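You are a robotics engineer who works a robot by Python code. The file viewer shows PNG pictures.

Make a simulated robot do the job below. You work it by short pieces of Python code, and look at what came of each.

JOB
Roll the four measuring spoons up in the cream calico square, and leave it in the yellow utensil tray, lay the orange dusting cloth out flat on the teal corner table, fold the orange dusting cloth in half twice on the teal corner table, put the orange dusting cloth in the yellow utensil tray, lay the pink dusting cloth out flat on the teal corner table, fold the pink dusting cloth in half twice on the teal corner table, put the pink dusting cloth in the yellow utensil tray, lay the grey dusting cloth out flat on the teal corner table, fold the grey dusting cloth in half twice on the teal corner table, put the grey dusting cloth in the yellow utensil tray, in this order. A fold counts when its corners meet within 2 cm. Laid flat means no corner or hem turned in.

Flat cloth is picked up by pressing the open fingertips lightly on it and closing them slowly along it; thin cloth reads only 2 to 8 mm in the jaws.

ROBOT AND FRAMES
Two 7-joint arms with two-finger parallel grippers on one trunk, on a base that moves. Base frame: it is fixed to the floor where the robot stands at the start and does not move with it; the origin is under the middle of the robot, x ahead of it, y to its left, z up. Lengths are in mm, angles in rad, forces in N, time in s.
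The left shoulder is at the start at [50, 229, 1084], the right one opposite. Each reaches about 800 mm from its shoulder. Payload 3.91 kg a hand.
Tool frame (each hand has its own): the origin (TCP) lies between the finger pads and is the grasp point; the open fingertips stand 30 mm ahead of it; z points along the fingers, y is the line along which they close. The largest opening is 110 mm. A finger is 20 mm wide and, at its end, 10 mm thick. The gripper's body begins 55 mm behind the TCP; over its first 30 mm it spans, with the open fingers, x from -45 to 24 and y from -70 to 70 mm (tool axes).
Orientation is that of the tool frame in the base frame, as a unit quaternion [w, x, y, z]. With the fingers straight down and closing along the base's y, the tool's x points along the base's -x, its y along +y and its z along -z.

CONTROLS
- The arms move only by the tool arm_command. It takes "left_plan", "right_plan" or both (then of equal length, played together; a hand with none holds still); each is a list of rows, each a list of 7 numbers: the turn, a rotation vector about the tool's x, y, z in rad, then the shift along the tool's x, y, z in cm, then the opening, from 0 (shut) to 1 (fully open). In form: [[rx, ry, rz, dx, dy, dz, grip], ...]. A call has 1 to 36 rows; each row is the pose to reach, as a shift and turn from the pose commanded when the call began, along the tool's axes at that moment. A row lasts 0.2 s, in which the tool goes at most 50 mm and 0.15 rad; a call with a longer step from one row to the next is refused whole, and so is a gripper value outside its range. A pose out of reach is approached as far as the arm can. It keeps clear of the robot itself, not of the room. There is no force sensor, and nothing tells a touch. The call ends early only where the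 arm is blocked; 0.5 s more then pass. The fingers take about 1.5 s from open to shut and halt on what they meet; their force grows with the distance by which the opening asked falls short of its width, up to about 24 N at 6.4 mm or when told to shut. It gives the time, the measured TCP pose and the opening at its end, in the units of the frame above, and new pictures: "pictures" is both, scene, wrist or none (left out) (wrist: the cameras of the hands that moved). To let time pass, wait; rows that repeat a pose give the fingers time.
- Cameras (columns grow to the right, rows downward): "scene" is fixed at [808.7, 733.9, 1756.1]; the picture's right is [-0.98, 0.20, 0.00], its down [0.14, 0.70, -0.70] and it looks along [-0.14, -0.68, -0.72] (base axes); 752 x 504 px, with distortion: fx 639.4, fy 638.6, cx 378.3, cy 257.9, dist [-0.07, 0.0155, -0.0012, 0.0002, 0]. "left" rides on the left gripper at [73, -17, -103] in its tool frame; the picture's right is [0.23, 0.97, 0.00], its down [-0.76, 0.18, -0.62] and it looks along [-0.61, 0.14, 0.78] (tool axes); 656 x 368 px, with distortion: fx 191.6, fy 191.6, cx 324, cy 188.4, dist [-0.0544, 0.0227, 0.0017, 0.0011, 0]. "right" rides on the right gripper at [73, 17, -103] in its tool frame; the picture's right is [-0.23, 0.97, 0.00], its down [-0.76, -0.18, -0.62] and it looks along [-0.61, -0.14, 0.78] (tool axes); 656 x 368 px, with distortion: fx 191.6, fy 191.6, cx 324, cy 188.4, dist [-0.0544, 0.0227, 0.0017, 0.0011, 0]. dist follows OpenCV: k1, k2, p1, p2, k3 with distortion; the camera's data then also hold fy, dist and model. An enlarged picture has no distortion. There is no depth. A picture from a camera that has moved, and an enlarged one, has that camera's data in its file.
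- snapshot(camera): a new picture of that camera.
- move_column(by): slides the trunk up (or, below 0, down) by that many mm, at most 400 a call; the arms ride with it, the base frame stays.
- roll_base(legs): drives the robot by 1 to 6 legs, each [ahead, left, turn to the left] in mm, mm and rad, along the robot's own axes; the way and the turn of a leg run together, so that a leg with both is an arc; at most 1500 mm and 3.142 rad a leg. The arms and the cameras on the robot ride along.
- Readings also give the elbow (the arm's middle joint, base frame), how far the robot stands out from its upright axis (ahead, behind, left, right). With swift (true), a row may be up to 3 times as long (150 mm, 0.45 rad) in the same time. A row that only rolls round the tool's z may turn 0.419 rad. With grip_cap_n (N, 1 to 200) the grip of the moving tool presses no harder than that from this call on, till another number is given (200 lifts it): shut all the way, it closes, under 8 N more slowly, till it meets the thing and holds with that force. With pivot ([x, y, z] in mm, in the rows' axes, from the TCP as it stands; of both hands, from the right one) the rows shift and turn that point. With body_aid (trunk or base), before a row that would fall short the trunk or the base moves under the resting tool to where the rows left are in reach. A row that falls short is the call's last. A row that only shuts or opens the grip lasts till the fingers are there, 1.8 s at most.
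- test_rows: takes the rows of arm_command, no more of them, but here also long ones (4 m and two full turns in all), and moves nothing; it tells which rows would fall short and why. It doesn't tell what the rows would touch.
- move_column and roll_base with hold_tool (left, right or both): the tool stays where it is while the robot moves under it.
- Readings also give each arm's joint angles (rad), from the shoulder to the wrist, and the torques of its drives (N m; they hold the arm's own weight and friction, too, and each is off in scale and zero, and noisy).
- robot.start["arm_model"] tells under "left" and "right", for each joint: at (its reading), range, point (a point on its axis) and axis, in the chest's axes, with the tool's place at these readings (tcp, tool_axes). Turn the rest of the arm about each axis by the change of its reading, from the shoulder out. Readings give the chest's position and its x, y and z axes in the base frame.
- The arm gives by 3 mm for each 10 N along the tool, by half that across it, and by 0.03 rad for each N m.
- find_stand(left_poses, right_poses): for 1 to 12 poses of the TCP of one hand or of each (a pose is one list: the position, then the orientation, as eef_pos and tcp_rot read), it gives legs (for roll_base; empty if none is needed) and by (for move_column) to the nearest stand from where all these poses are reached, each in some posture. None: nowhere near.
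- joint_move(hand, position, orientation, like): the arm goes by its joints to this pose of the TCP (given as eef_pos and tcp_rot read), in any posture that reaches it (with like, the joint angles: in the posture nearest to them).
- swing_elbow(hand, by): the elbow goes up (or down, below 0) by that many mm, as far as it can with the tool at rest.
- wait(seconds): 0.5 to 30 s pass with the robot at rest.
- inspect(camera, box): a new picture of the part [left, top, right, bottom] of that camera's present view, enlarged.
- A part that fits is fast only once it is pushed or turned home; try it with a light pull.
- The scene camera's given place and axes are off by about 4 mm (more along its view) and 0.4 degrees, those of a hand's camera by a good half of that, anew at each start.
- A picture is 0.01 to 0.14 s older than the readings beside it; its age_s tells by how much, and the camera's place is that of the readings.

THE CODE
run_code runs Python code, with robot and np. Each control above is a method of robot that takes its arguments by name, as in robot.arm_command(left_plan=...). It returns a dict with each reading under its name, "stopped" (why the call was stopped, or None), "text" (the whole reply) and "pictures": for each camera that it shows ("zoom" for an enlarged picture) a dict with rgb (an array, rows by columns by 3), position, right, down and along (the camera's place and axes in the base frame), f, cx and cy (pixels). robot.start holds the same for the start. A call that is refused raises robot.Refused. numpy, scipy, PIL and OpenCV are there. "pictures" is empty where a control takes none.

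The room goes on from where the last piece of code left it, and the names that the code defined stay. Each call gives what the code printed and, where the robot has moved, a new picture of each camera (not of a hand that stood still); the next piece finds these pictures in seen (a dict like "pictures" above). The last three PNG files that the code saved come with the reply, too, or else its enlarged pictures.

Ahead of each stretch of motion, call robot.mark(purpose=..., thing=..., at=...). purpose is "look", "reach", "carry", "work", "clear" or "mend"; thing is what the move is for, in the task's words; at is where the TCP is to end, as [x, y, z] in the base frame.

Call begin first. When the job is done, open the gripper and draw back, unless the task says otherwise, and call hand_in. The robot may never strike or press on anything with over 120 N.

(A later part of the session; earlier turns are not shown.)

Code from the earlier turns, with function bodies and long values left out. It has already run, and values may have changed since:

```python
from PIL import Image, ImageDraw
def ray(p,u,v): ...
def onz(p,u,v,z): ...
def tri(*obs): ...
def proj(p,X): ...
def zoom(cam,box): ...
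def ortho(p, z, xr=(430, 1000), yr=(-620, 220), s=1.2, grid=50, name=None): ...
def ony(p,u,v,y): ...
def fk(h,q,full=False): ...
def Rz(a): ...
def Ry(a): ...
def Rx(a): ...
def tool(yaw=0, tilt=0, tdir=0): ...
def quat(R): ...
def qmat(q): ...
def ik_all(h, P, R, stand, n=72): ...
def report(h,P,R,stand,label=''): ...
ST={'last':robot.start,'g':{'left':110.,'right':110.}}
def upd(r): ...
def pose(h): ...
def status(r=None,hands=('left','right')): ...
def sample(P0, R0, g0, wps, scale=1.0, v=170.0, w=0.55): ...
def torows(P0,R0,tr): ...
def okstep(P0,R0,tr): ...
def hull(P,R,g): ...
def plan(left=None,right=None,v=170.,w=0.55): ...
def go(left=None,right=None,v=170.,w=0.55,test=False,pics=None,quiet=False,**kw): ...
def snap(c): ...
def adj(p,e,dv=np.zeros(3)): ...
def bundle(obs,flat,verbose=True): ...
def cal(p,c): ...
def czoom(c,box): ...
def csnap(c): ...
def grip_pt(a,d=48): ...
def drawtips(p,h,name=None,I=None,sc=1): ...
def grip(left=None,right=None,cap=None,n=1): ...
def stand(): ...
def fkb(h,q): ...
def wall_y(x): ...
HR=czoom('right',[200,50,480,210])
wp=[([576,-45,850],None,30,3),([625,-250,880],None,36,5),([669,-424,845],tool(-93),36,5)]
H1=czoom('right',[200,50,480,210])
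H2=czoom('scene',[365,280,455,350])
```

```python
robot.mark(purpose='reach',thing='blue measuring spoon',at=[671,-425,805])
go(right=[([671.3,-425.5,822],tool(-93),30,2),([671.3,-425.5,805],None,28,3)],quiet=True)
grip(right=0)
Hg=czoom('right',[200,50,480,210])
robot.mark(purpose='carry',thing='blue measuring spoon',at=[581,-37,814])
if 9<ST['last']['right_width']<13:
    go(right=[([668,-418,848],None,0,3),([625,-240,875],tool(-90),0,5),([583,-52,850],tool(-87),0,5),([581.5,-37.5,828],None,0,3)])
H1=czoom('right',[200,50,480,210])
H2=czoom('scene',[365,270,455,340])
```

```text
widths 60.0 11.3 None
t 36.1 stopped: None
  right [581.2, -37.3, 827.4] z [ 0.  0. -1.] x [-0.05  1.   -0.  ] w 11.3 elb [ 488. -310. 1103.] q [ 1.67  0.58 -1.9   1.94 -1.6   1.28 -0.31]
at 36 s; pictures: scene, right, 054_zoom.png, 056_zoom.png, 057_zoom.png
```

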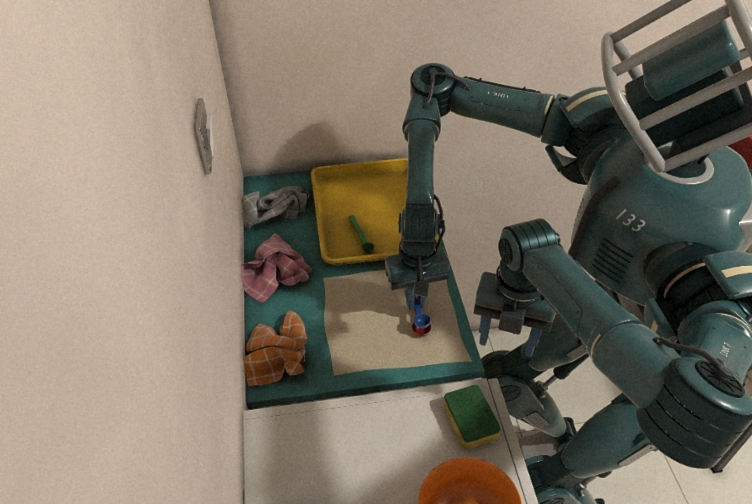

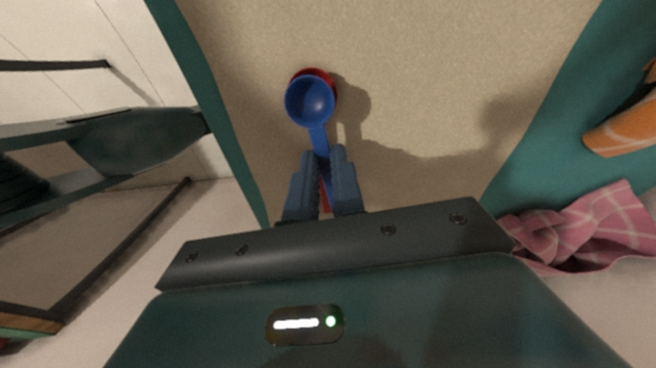

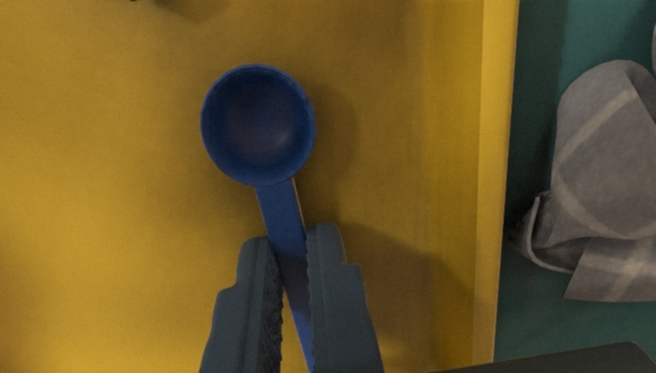

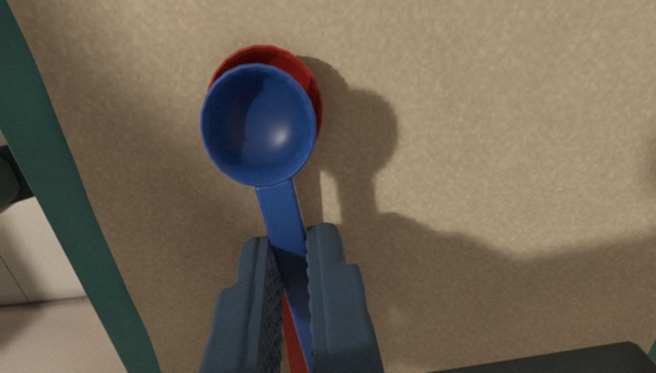

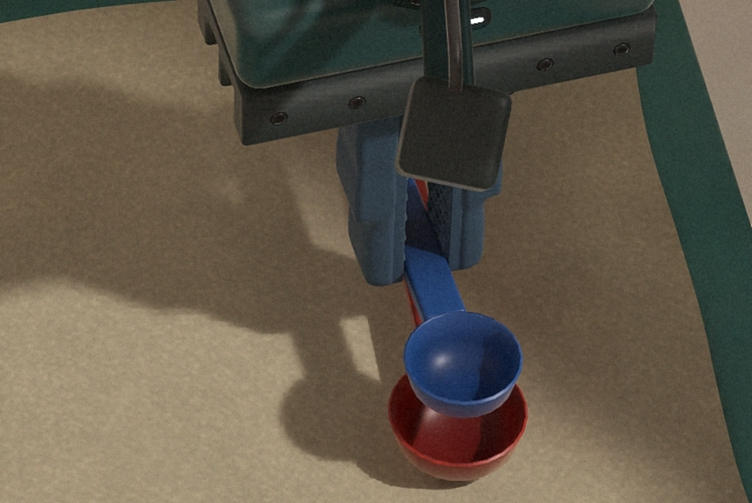

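```python
go(right=[([582,-37.3,813],None,0,3)],quiet=True)
robot.mark(purpose='clear',thing='blue measuring spoon',at=[583,-45,855])
grip(right=24)
HR=czoom('right',[200,50,480,210])
robot.mark(purpose='reach',thing='green measuring spoon',at=[646,-279,845])
go(right=[([583,-45,855],None,30,3),([620,-190,872],tool(-83),34,4),([646,-279,843],tool(-80.5),36,4)])
H1=czoom('right',[200,50,480,210])
H2=czoom('scene',[365,275,465,345])
```

```text
widths 60.0 24.2 None
t 40.2 stopped: None
  right [645.4, -278.8, 843.8] z [-0.01 -0.   -1.  ] x [-0.17  0.99 -0.  ] w 35.2 elb [ 386. -411. 1102.] q [ 1.71  1.04 -1.92  1.65 -1.52  1.34 -1.2 ]
at 40 s; pictures: scene, right, 061_zoom.png, 063_zoom.png, 064_zoom.png
```

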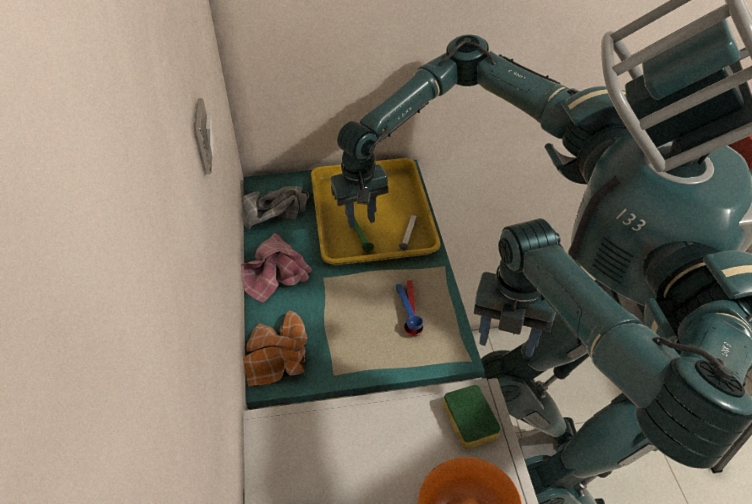

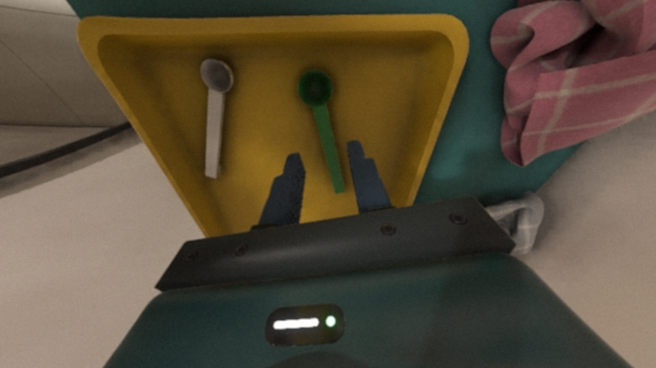

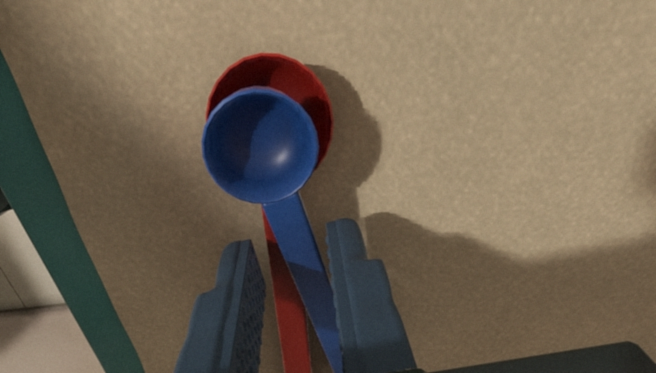

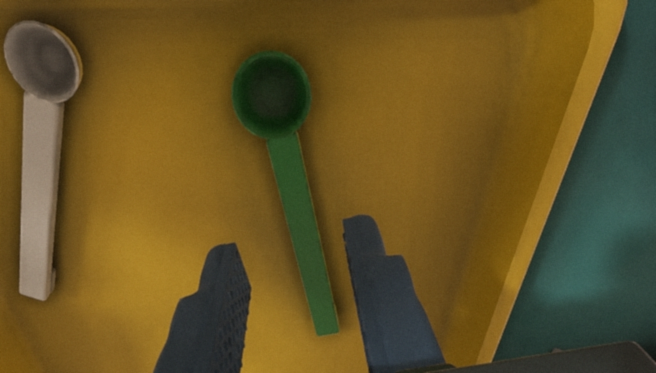

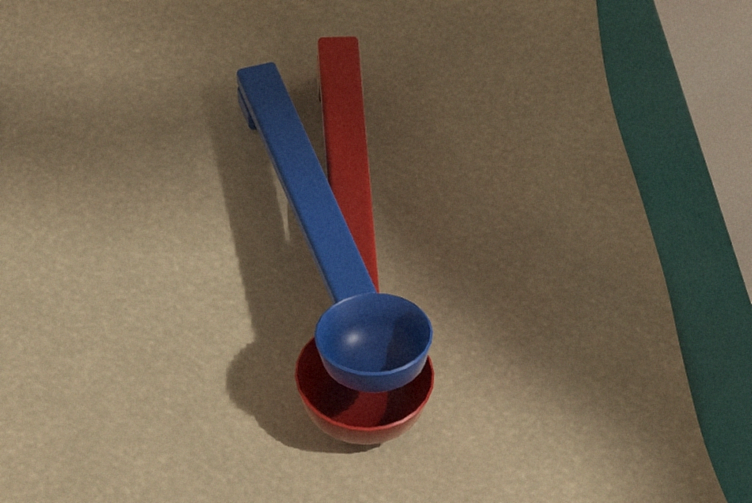

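```python
print('scene red',onz(H2,365,380,785).round(1),onz(H2,338,38,785).round(1),'blue',onz(H2,374,333,800).round(1),onz(H2,256,66,783).round(1))
print('HR red',onz(HR,270,118,783).round(1),onz(HR,297,370,783).round(1),'blue',onz(HR,261,145,797).round(1))
for z in (779,782):
    print(z,'green',onz(H1,272,94,z).round(1),onz(H1,328,334,z).round(1),np.linalg.norm(onz(H1,272,94,z)-onz(H1,328,334,z)).round(1),'white',onz(H1,43,61,z).round(1),onz(H1,33,297,z).round(1))
H3=czoom('scene',[315,255,485,385])
ortho(H3,768,xr=(460,790),yr=(-210,120),s=2,name='a.png')
```

```text
scene red [590.9   1.8 785. ] [ 568.8 -120.3  785. ] blue [588.1  -1.8 800. ] [ 593.8 -116.3  783. ]
HR red [582.1   9.4 783. ] [572.3 -91.2 783. ] blue [579.5   6.3 797. ]
779 green [ 638.3 -233.   779. ] [ 656.9 -344.   779. ] 112.5 white [ 562.1 -218.5  779. ] [ 516.1 -313.3  779. ]
782 green [ 638.5 -232.4  782. ] [ 656.8 -341.4  782. ] 110.5 white [ 563.6 -218.2  782. ] [ 518.4 -311.3  782. ]
at 40 s; pictures: a.png
```

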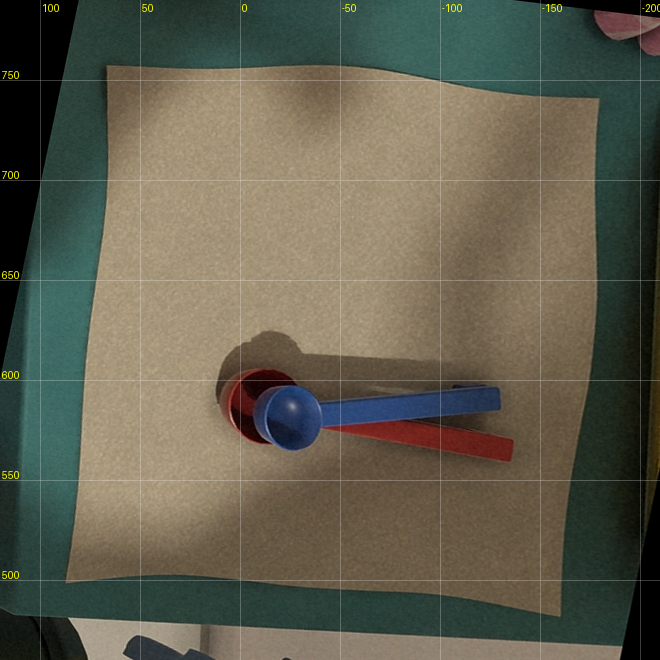

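```python
robot.mark(purpose='reach',thing='green measuring spoon',at=[646,-279,805])
go(right=[([646.2,-279,822],tool(-80.5),30,2),([646.2,-279,804.5],None,28,3)],quiet=True)
grip(right=0)
robot.mark(purpose='carry',thing='green measuring spoon',at=[565,-61,815])
if 9<ST['last']['right_width']<13:
    go(right=[([644,-275,850],None,0,3),([600,-170,865],tool(-89),0,4),([565,-66,848],tool(-96),0,4),([564.5,-61,830],None,0,2)])
H1=czoom('right',[200,50,480,210])
H2=czoom('scene',[365,270,465,345])
```

```text
widths 60.0 11.3 None
t 45.8 stopped: None
  right [564.7, -60.8, 829.2] z [-0.  0. -1.] x [ 0.1  1.  -0. ] w 11.3 elb [ 472. -334. 1104.] q [ 1.67  0.67 -1.91  2.03 -1.62  1.29 -0.16]
at 46 s; pictures: scene, right, 070_zoom.png, 071_zoom.png
```

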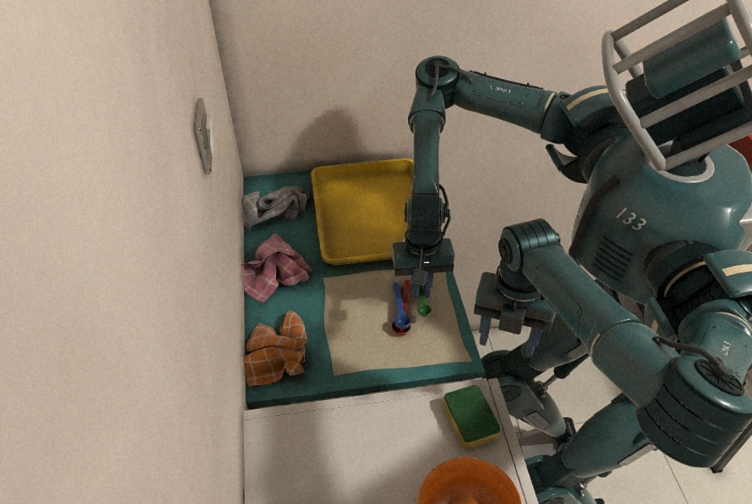

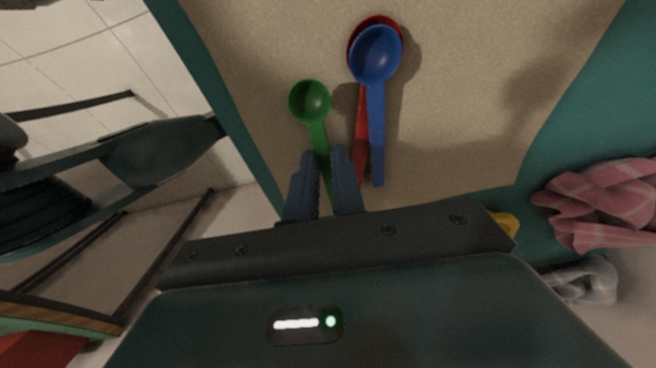

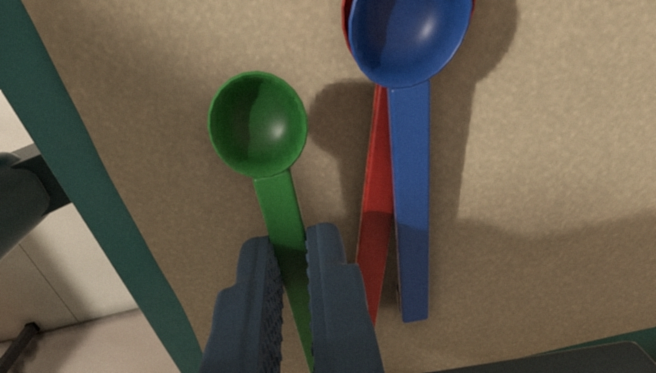

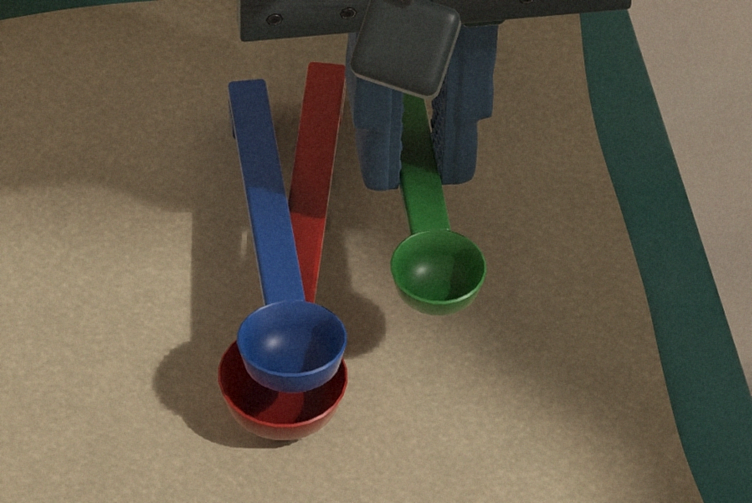

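```python
go(right=[([567,-42,818],tool(-94),0,2),([567,-38,803],None,0,2)],quiet=True)
robot.mark(purpose='clear',thing='green measuring spoon',at=[570,-38,840])
grip(right=22)
robot.mark(purpose='mend',thing='blue measuring spoon',at=[618,-32,838])
go(right=[([569,-38,835],None,24,2),([618,-32,838],tool(-102),42,3)])
H2=czoom('scene',[350,270,450,345])
H1=czoom('right',[200,50,480,210])
```

```text
widths 60.0 22.3 None
t 49.5 stopped: None
  right [617.4, -31.8, 838.2] z [ 0.  0. -1.] x [0.21 0.98 0.  ] w 42.1 elb [ 497. -296. 1106.] q [ 1.67  0.52 -1.87  1.79 -1.54  1.31 -0.16]
at 49 s; pictures: scene, right, 076_zoom.png, 077_zoom.png
```

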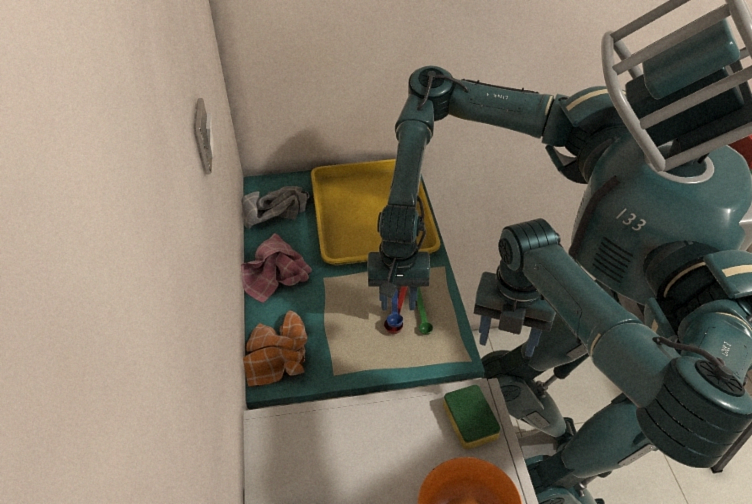

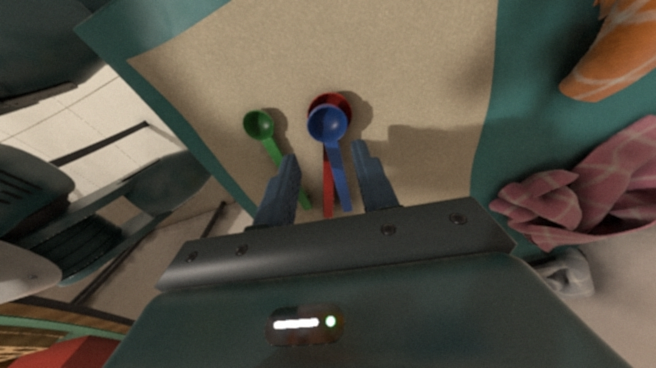

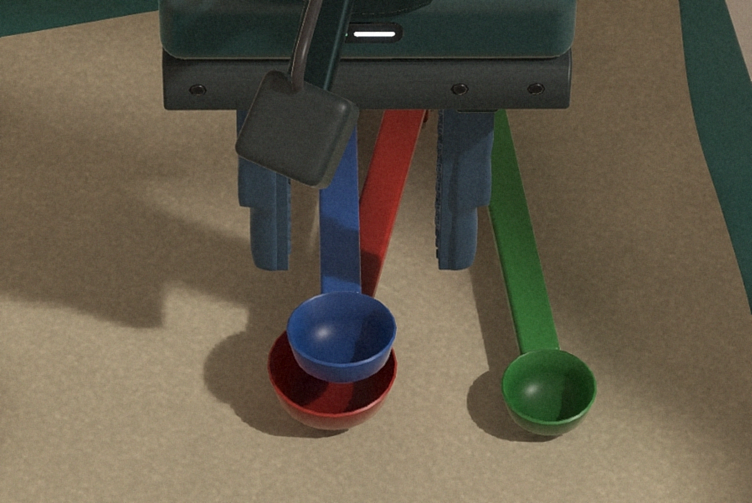

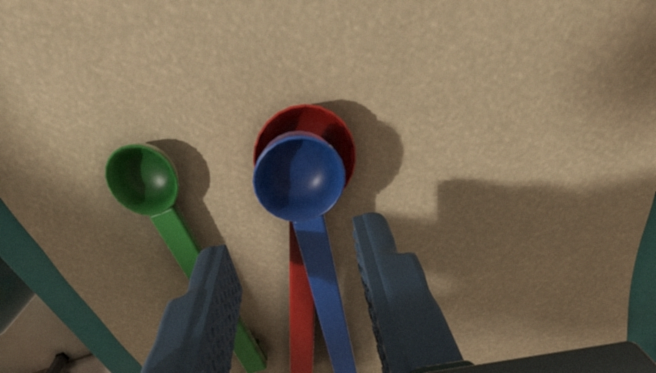

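```python
bb=onz(H1,300,177,797);bh=onz(H1,343,370,784);print('blue',bb.round(1),bh.round(1),'red',onz(H1,305,153,783).round(1),onz(H1,301,370,783).round(1),'green',onz(H1,142,179,779).round(1),onz(H1,254,370,779).round(1))
u=(bh-bb)[:2];u/=np.linalg.norm(u);gp=bb[:2]+u*40;yw=np.degrees(np.arctan2(-u[1],-u[0]))-180;print(gp,yw)
go(right=[([gp[0]+1,gp[1],816],tool(yw),34,3)],quiet=True)
grip(right=0)
H1=czoom('right',[200,50,480,210])
wp=[([gp[0],gp[1],848],tool(yw-15),0,3),([580,-60,855],tool(-200),0,12),([549,-78,835],tool(-273),0,10)]
go(right=wp,test=True)
```

```text
blue [628.   -9.5 797. ] [ 605.1 -113.4  784. ] red [631.3  -7.  783. ] [ 585.2 -105.3  783. ] green [570.6   9.4 779. ] [561.1 -98.5 779. ]
[619.39872512 -48.56794475] -102.47976412883344
widths 60.0 11.3 None
right rows 28 min tip z 792 body z 877 max x 708 y -172..52
every row is in reach
at 52 s; pictures: scene, right, 081_zoom.png
```

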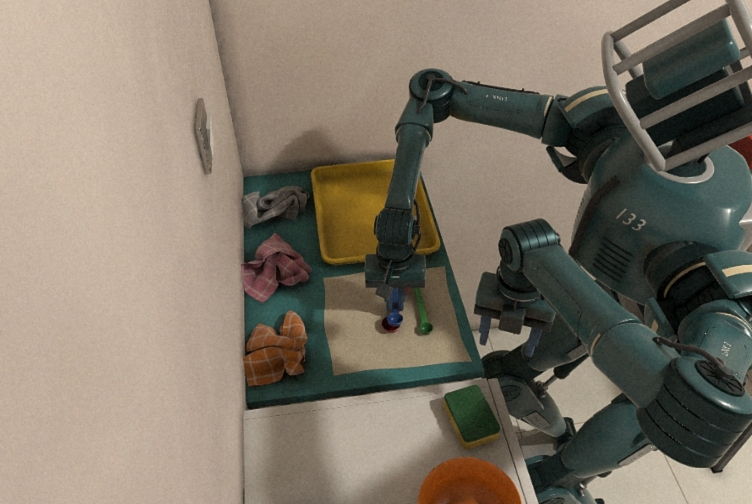

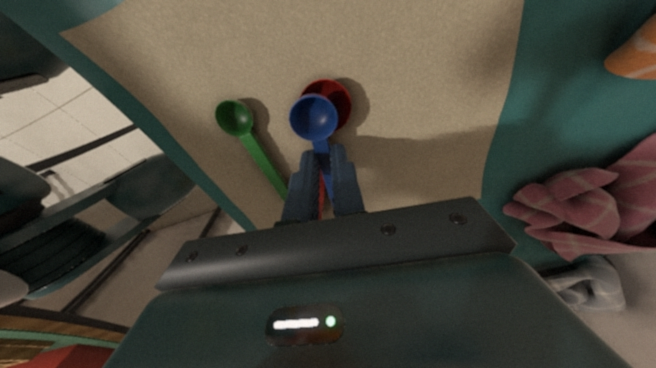

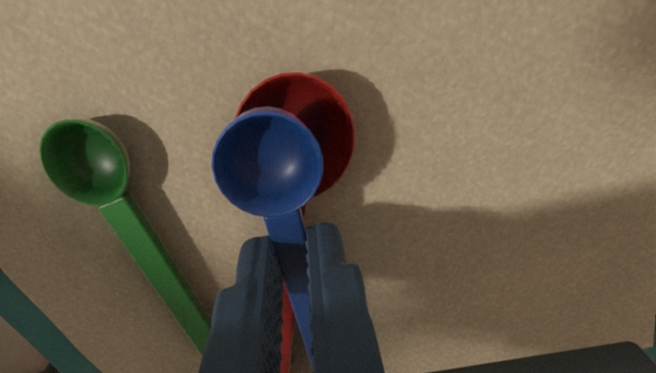

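```python
robot.mark(purpose='carry',thing='blue measuring spoon',at=[544,-76,812])
wp=[([gp[0],gp[1],846],tool(yw-12),0,3),([580,-62,852],tool(-195,3,86),0,12),([544,-77,830],tool(-273.5,8,86),0,11)]
go(right=wp)
H2=czoom('scene',[350,265,470,350])
H1=czoom('right',[200,50,480,210])
```

```text
t 58.1 stopped: None
  right [544.4, -76.2, 829.8] z [ 0.01  0.13 -0.99] x [-0.06 -0.99 -0.13] w 11.3 elb [ 438. -372. 1097.] q [ 1.65  0.84 -1.9   2.14 -1.64  1.18  2.89]
at 58 s; pictures: scene, right, 085_zoom.png, 086_zoom.png
```

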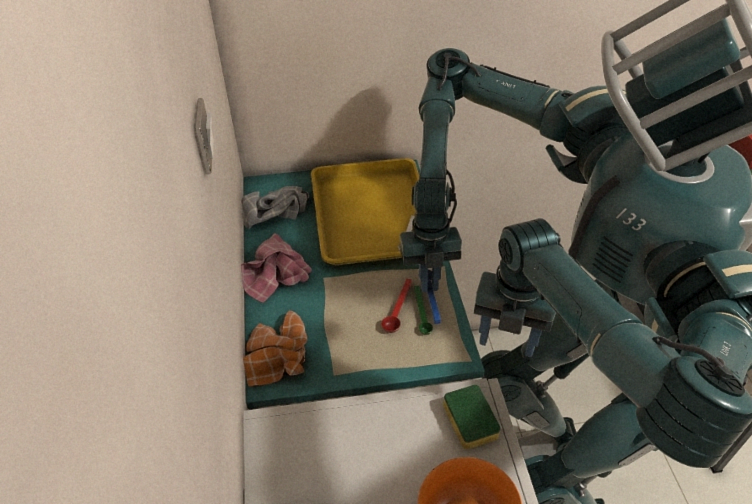

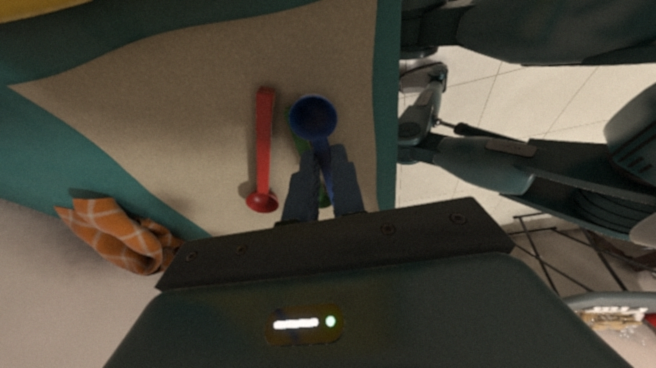

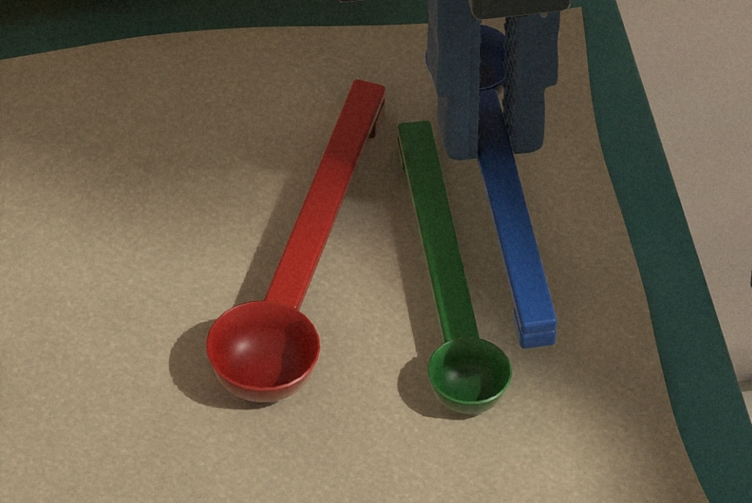

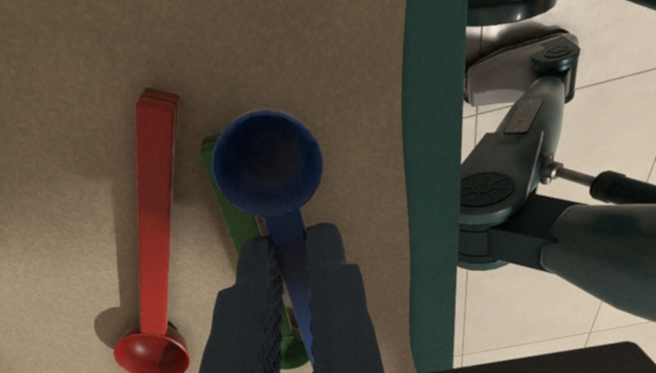

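```python
rb=onz(H2,263,339,785);re_=onz(H2,369,82,785);print('red scene',rb.round(1),re_.round(1),'green',onz(H2,469,371,781).round(1),onz(H2,414,122,781).round(1))
print('blue end scene',onz(H2,538,319,801).round(1))
go(right=[([544,-76,812],None,0,3)],quiet=True)
robot.mark(purpose='clear',thing='blue measuring spoon',at=[548,-76,840])
grip(right=22)
u=(re_-rb)[:2];u/=np.linalg.norm(u);gp=rb[:2]+u*47+[4,7];yw=np.degrees(np.arctan2(-u[1],-u[0]))-180;print(gp,yw)
robot.mark(purpose='mend',thing='red measuring spoon',at=[float(gp[0]),float(gp[1]),835])
go(right=[([546,-77,838],tool(-268,6,86),24,3),([585,-62,846],tool(-195,2,86),30,10),([gp[0],gp[1],832],tool(yw),36,11)])
H2=czoom('scene',[350,265,470,350])
H1=czoom('right',[200,50,480,210])
```

```text
red scene [630.6 -20.4 785. ] [ 569.7 -124.4  785. ] green [566.7   3.3 781. ] [ 557.8 -106.5  781. ]
blue end scene [544.4   2.1 801. ]
widths 60.0 22.3 None
[610.83716297 -53.94700478] -120.33187362255453
t 65.5 stopped: None
  right [610.9, -53.7, 831.1] z [-0.    0.01 -1.  ] x [0.51 0.86 0.01] w 35.2 elb [ 485. -315. 1104.] q [ 1.67  0.6  -1.89  1.84 -1.56  1.28  0.14]
at 66 s; pictures: scene, right, 091_zoom.png, 092_zoom.png
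```

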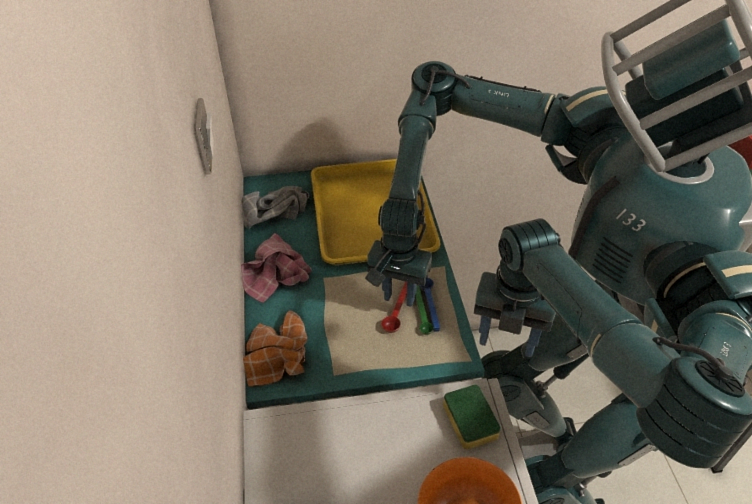

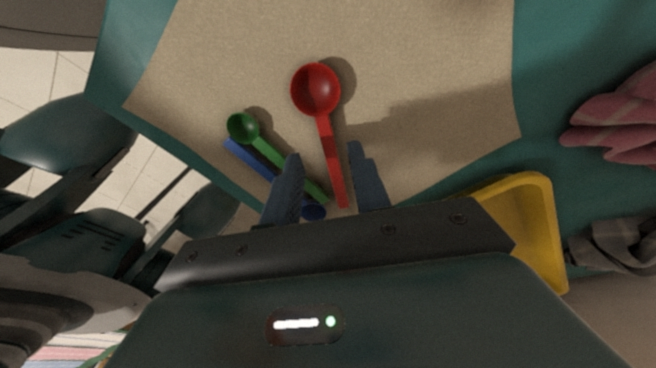

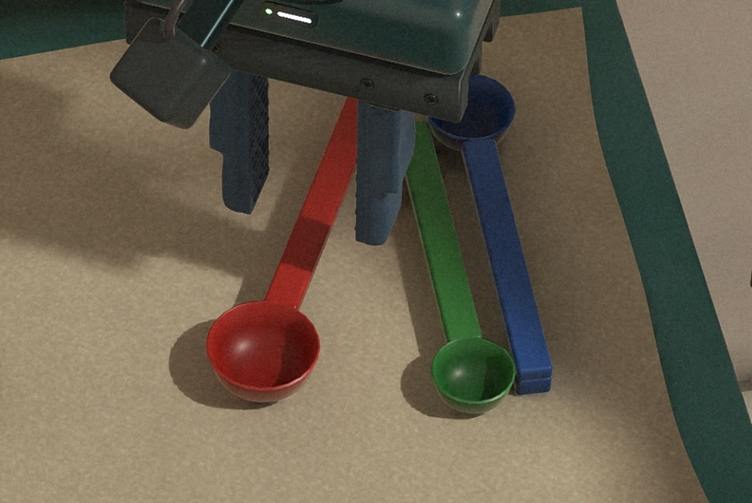

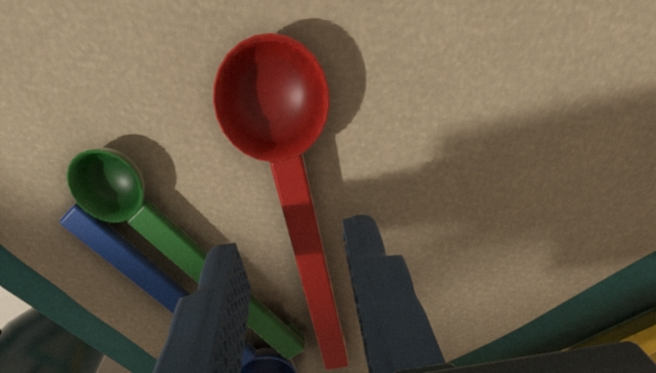

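```python
print(onz(H1,272,97,783).round(1),onz(H1,336,367,783).round(1))
go(right=[([611,-53.7,806],None,30,3)],quiet=True)
grip(right=0)
robot.mark(purpose='carry',thing='red measuring spoon',at=[601,-35,806])
go(right=[([609,-50,815],tool(-116),0,2),([602,-37,814],tool(-101),0,2),([601,-35,806],tool(-98),0,2)],quiet=True)
robot.mark(purpose='clear',thing='red measuring spoon',at=[600,-40,845])
grip(right=22)
robot.mark(purpose='reach',thing='white measuring spoon',at=[545,-256,840])
go(right=[([600,-40,845],None,24,3),([570,-170,866],tool(-108),32,4),([545,-256,840],tool(-116),34,4)])
H2=czoom('scene',[350,265,470,350])
H1=czoom('right',[200,50,480,210])
```

```text
[636.8 -12.8 783. ] [ 575.2 -117.6  783. ]
widths 60.0 11.5 None
widths 60.0 22.3 None
t 72.6 stopped: None
  right [545.1, -257.2, 838.9] z [-0.  0. -1.] x [0.44 0.9  0.  ] w 33.1 elb [ 317. -442. 1096.] q [ 1.75  1.29 -1.97  2.08 -1.63  1.35 -0.37]
at 73 s; pictures: scene, right, 099_zoom.png, 100_zoom.png
```

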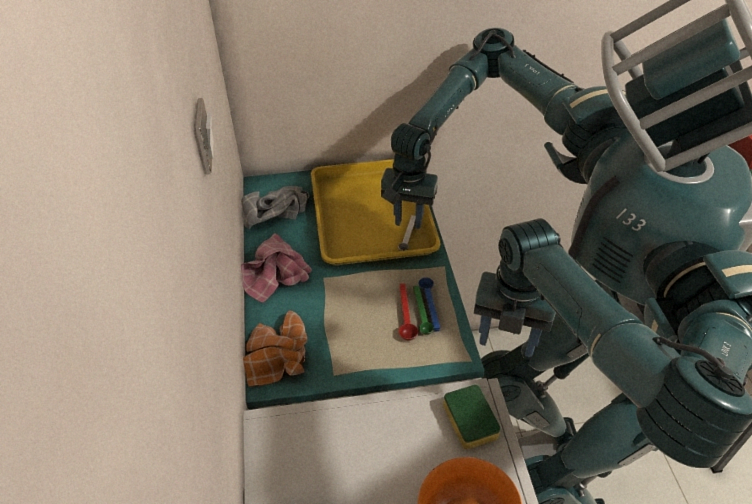

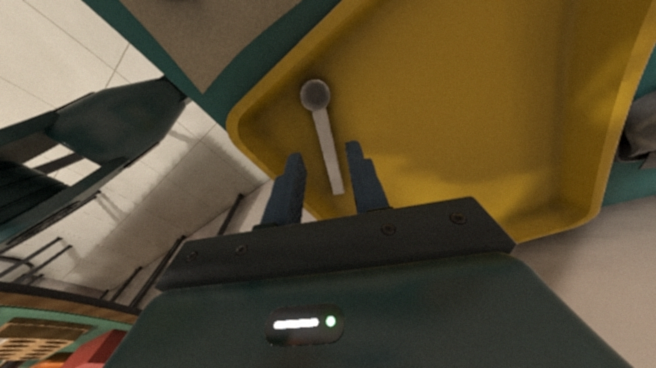

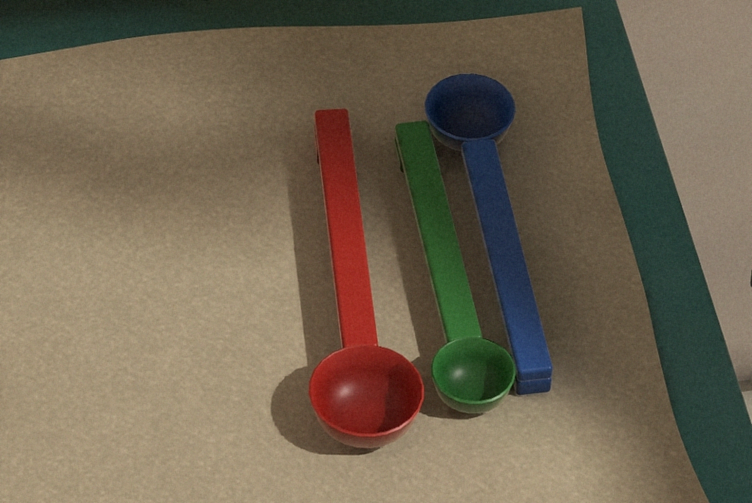

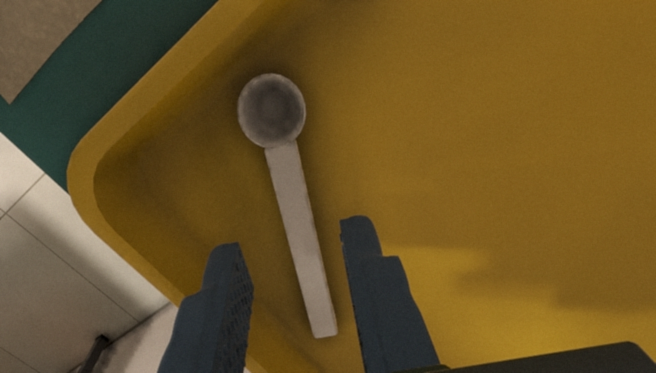

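```python
wb=onz(H1,271.5,110,780);we=onz(H1,325,336,780);print(wb.round(1),we.round(1))
off=np.array([4,7,0])
rb,re_,gb,ge=[onz(H2,*a)+off for a in((367,389,785),(332,110,785),(473,371,781),(411,122,781))];print(rb.round(1),re_.round(1),gb.round(1),ge.round(1))
u=(we-wb)[:2];u/=np.linalg.norm(u);gp=wb[:2]+u*42;yw=np.degrees(np.arctan2(-u[1],-u[0]))-180;print(gp,yw)
go(right=[([gp[0]-.5,gp[1],820],tool(yw),28,2),([gp[0]-.5,gp[1],804],None,26,3)],quiet=True)
grip(right=0)
def xat(b,e,y): return b[0]+(e[0]-b[0])*(y-b[1])/(e[1]-b[1])
b=np.array([(xat(rb,re_,-19)+xat(gb,ge,-19))/2,-19]);e=np.array([(xat(rb,re_,-110)+xat(gb,ge,-110))/2,-110]);u=(e-b)/np.linalg.norm(e-b)
tp=b+u*42+[.7,0];yw2=np.degrees(np.arctan2(-u[1],-u[0]))-180;print(tp,yw2)
robot.mark(purpose='carry',thing='white measuring spoon',at=[float(tp[0]),float(tp[1]),814])
if 9<ST['last']['right_width']<13:
    go(right=[([gp[0]+2,gp[1],848],None,0,3),([568,-150,860],tool(-104),0,4),([tp[0],tp[1]-2,838],tool(yw2),0,3),([tp[0],tp[1],815],None,0,3)])
H2=czoom('scene',[350,265,470,350])
H1=czoom('right',[200,50,480,210])
```

```text
[ 563.9 -218.9  780. ] [ 517.2 -312.4  780. ]
[606.   13.6 785. ] [ 589.4 -107.2  785. ] [569.4  10.5 781. ] [562.9 -99.7 781. ]
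[ 545.10783778 -256.4793326 ] -116.53996213474247
widths 60.0 11.3 None
[581.16216772 -60.79698548] -95.63574880297656
t 78.5 stopped: None
  right [581.6, -61.0, 814.4] z [-0. -0. -1.] x [ 0.1  1.  -0. ] w 11.3 elb [ 477. -327. 1097.] q [ 1.65  0.64 -1.93  1.95 -1.63  1.26 -0.21]
at 79 s; pictures: scene, right, 105_zoom.png, 106_zoom.png
```

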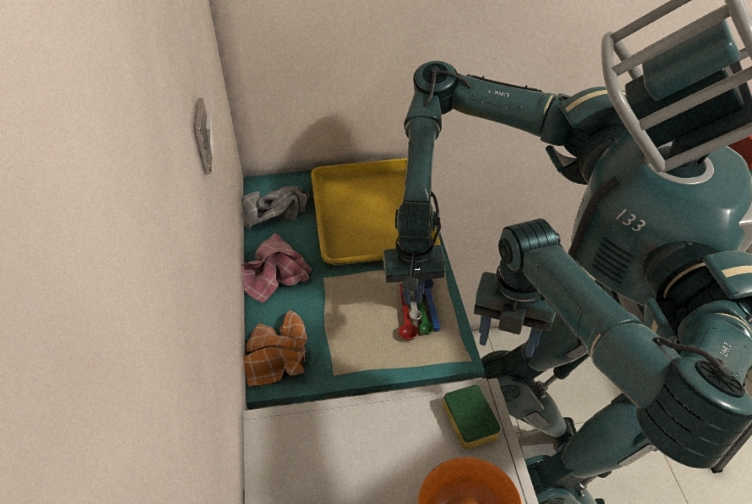

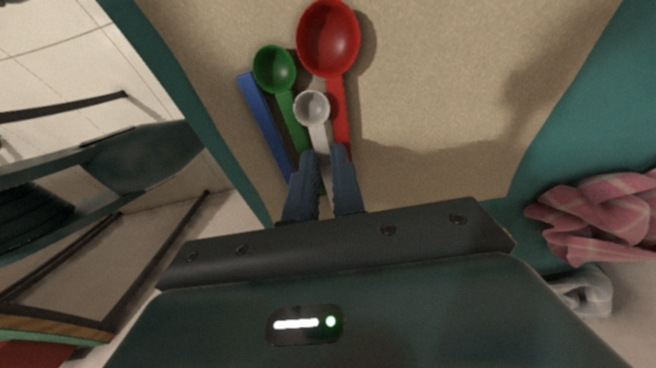

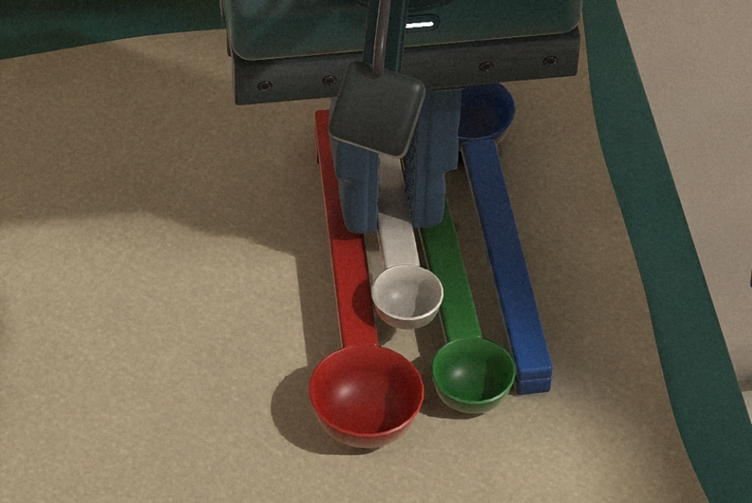

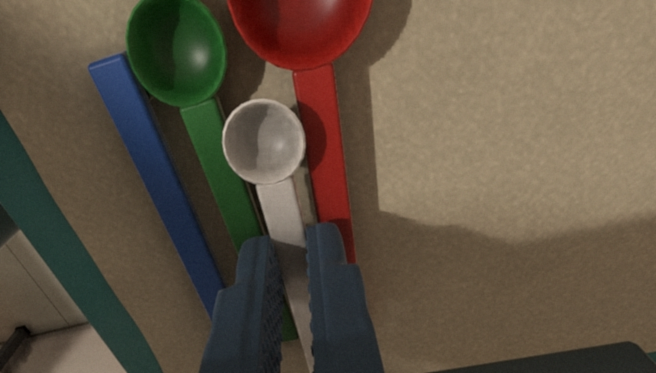

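```python
robot.mark(purpose='clear',thing='white measuring spoon',at=[575,-70,845])
grip(right=20)
Rw=[([578,-64,840],None,22,2),([508,-138,845],tool(-94),34,7)]
Lw=[([520,76,845],tool(86),34,9)]
go(left=Lw,right=Rw,test=True)
robot.mark(purpose='reach',thing='cream calico square, near corners',at=[508,-138,845])
go(left=Lw,right=Rw)
HL=csnap('left');HR=csnap('right')
a=ortho(HL,767,xr=(450,680),yr=(-100,130),s=2.5,grid=25);b=ortho(HR,766,xr=(450,680),yr=(-200,30),s=2.5,grid=25)
def side(*ims,name='a.png'):
    ims=[Image.fromarray(i) if isinstance(i,np.ndarray) else i for i in ims]
    I=Image.new('RGB',(sum(i.width for i in ims)+6*(len(ims)-1),max(i.height for i in ims)));x=0
    for i in ims: I.paste(i,(x,0));x+=i.width+6
    I.save(name)
side(a,b)
```

```text
widths 60.0 20.2 None
left rows 9 min tip z 815 body z 900 max x 593 y -19..266
right rows 9 min tip z 798 body z 883 max x 652 y -188..34
every row is in reach
t 81.6 stopped: None
  left [519.9, 75.8, 844.9] z [-0.01  0.   -1.  ] x [-0.07 -1.   -0.  ] w 34.0 elb [ 539.  339. 1179.] q [ 1.92  0.18 -2.06  1.98 -1.4   1.06  0.07]
  right [507.2, -138.3, 844.4] z [ 0.01  0.   -1.  ] x [0.07 1.   0.  ] w 33.8 elb [ 392. -407. 1109.] q [ 1.76  1.02 -1.97  2.3  -1.67  1.32 -0.26]
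at 82 s; pictures: scene, right, left, a.png
```

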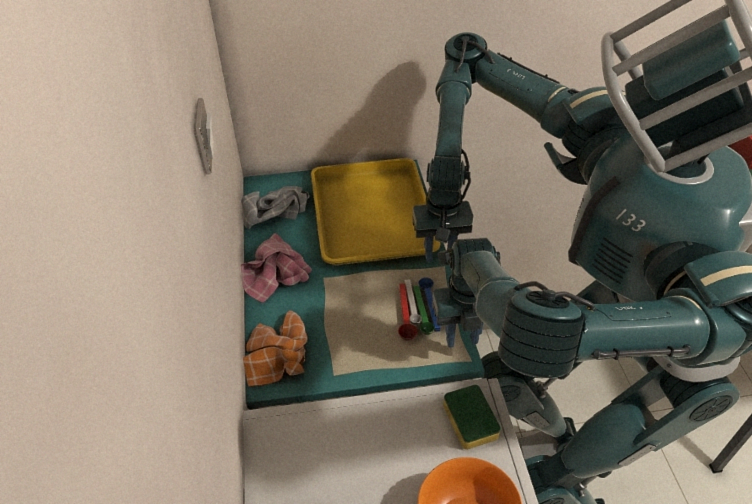

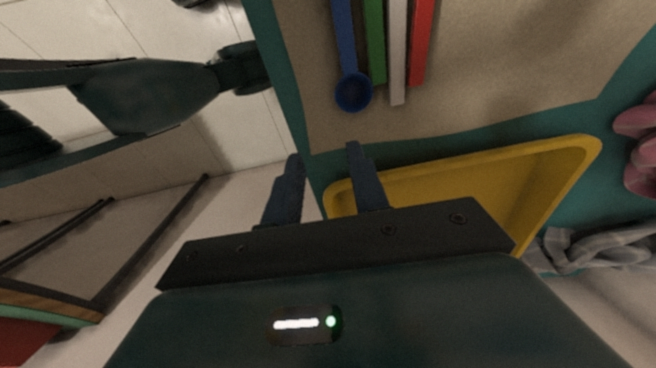

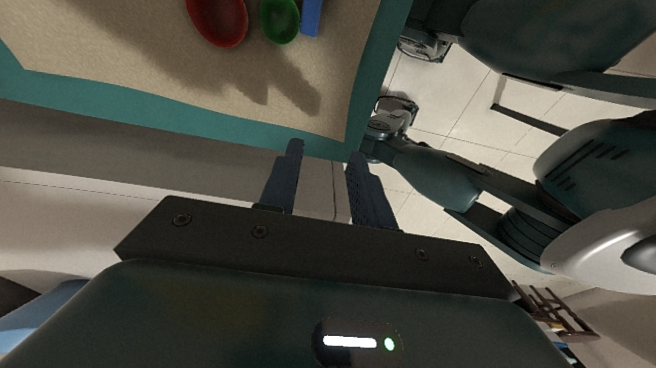

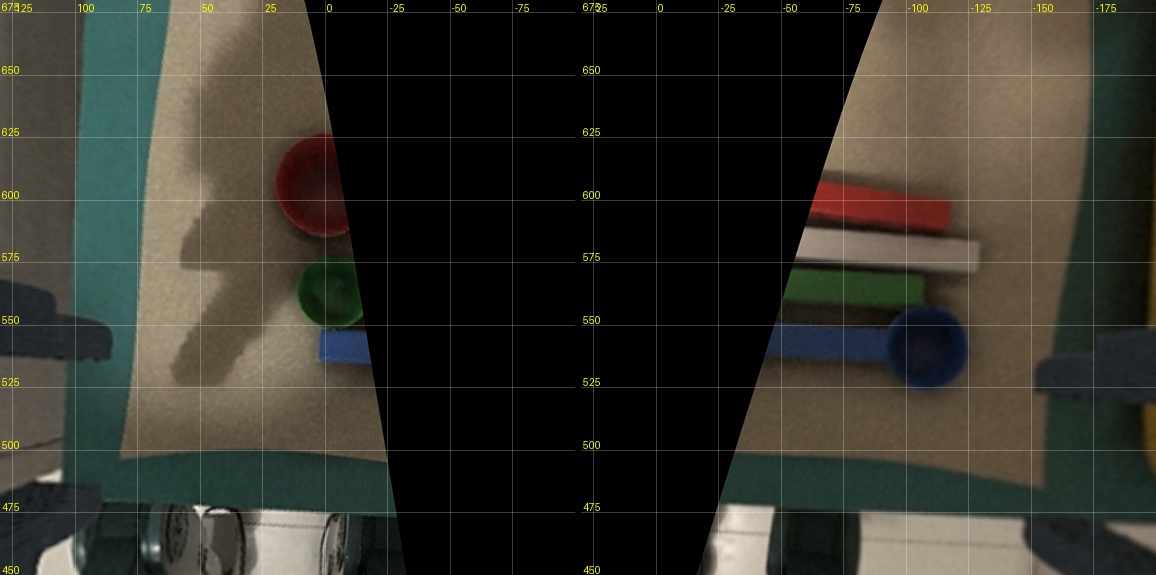

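```python
def jac(h,q):
    P,T,pts,axs=fk(h,q,True);return np.vstack([np.cross(axs,(P-pts)/1000).T,axs.T])
def force(h,r0,r1):
    J=jac(h,np.array(r1[h+'_joint angles']));d=np.array(r1[h+'_joint torques'])-r0[h+'_joint torques']
    return -np.linalg.lstsq(J[:3].T,d,rcond=None)[0]
robot.mark(purpose='reach',thing='cream calico square, near corners',at=[508,-140,795])
r0=go(left=[([518.5,67,806],tool(86),34,4),([518.5,67,801],None,34,2)],right=[([508,-140,806],tool(-94),34,4),([508,-140,801],None,34,2)])
r1=go(left=[([518.5,67,796],None,34,2)],right=[([508,-140,796],None,34,2)])
for h in('left','right'): print(h,force(h,r0,r1).round(1),r0[h+'_joint torques'],r1[h+'_joint torques'])
```

```text
t 83.1 stopped: None
  left [519.0, 66.6, 801.1] z [ 0.01 -0.   -1.  ] x [-0.07 -1.   -0.  ] w 34.0 elb [ 547.  319. 1152.] q [ 1.83  0.12 -2.12  1.94 -1.5   1.    0.13]
  right [507.2, -139.8, 801.4] z [-0.  0. -1.] x [0.07 1.   0.  ] w 33.8 elb [ 399. -403. 1090.] q [ 1.65  0.99 -2.02  2.26 -1.78  1.25 -0.25]
t 84.0 stopped: None
  left [518.9, 67.5, 796.2] z [ 0.01 -0.   -1.  ] x [-0.07 -1.   -0.  ] w 34.0 elb [ 547.  316. 1152.] q [ 1.83  0.11 -2.14  1.93 -1.51  0.98  0.13]
  right [508.8, -139.6, 796.0] z [-0.  0. -1.] x [0.07 1.   0.  ] w 33.8 elb [ 401. -402. 1088.] q [ 1.64  0.99 -2.02  2.25 -1.8   1.24 -0.25]
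left [ 0.2  0.3 -0. ] [15.1, 0.34, 8.33, -1.06, -0.01, 0.04, 0.01] [14.88, 0.33, 8.57, -1.06, 0.09, 0.16, -0.04]
right [ 1.8  2.8 -6. ] [12.23, -0.79, 6.81, 0.68, -0.04, -0.13, 0.1] [13.6, 0.16, 7.13, 1.23, 0.05, 0.01, 0.02]
at 84 s; pictures: scene, right, left
```

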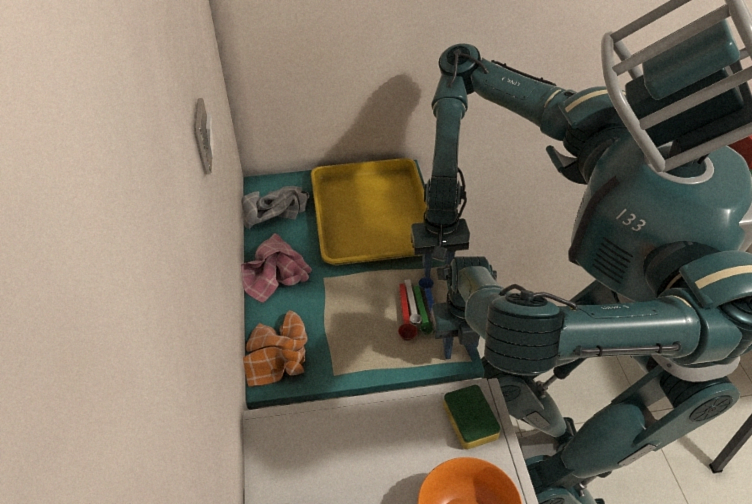

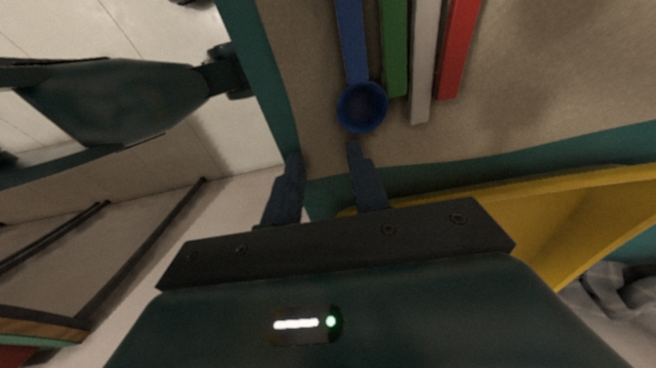

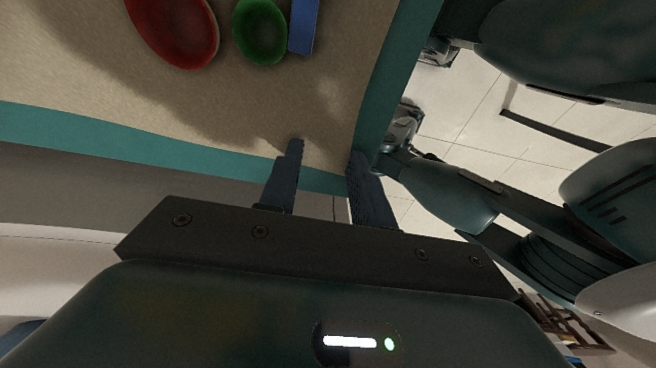

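```python
r2=go(left=[([518.5,67,792],None,34,2)],right=[([508,-140,792],None,34,2)])
for h in('left','right'): print(h,force(h,r1,r2).round(1),r2[h+'_joint torques'])
side(zoom('left',[260,110,400,220])['rgb'],zoom('right',[260,100,400,210])['rgb'])
H2=czoom('scene',[400,300,490,375])
Image.fromarray(H2['rgb']).save('b.png')
```

```text
t 84.7 stopped: None
  left [518.6, 67.5, 792.7] z [ 0.01 -0.   -1.  ] x [-0.07 -1.   -0.  ] w 34.0 elb [ 548.  315. 1150.] q [ 1.82  0.1  -2.15  1.93 -1.52  0.97  0.13]
  right [508.6, -140.1, 794.0] z [-0.01 -0.   -1.  ] x [ 0.07  1.   -0.  ] w 33.6 elb [ 403. -401. 1087.] q [ 1.63  0.98 -2.02  2.24 -1.8   1.24 -0.25]
left [ 0.4 -1.1  1. ] [14.68, 0.3, 7.74, -0.65, 0.04, 0.04, 0.0]
right [-1.  -1.4  8.9] [11.53, -0.5, 5.26, 0.58, 0.02, -0.11, 0.07]
at 85 s; pictures: scene, left, a.png, b.png
```

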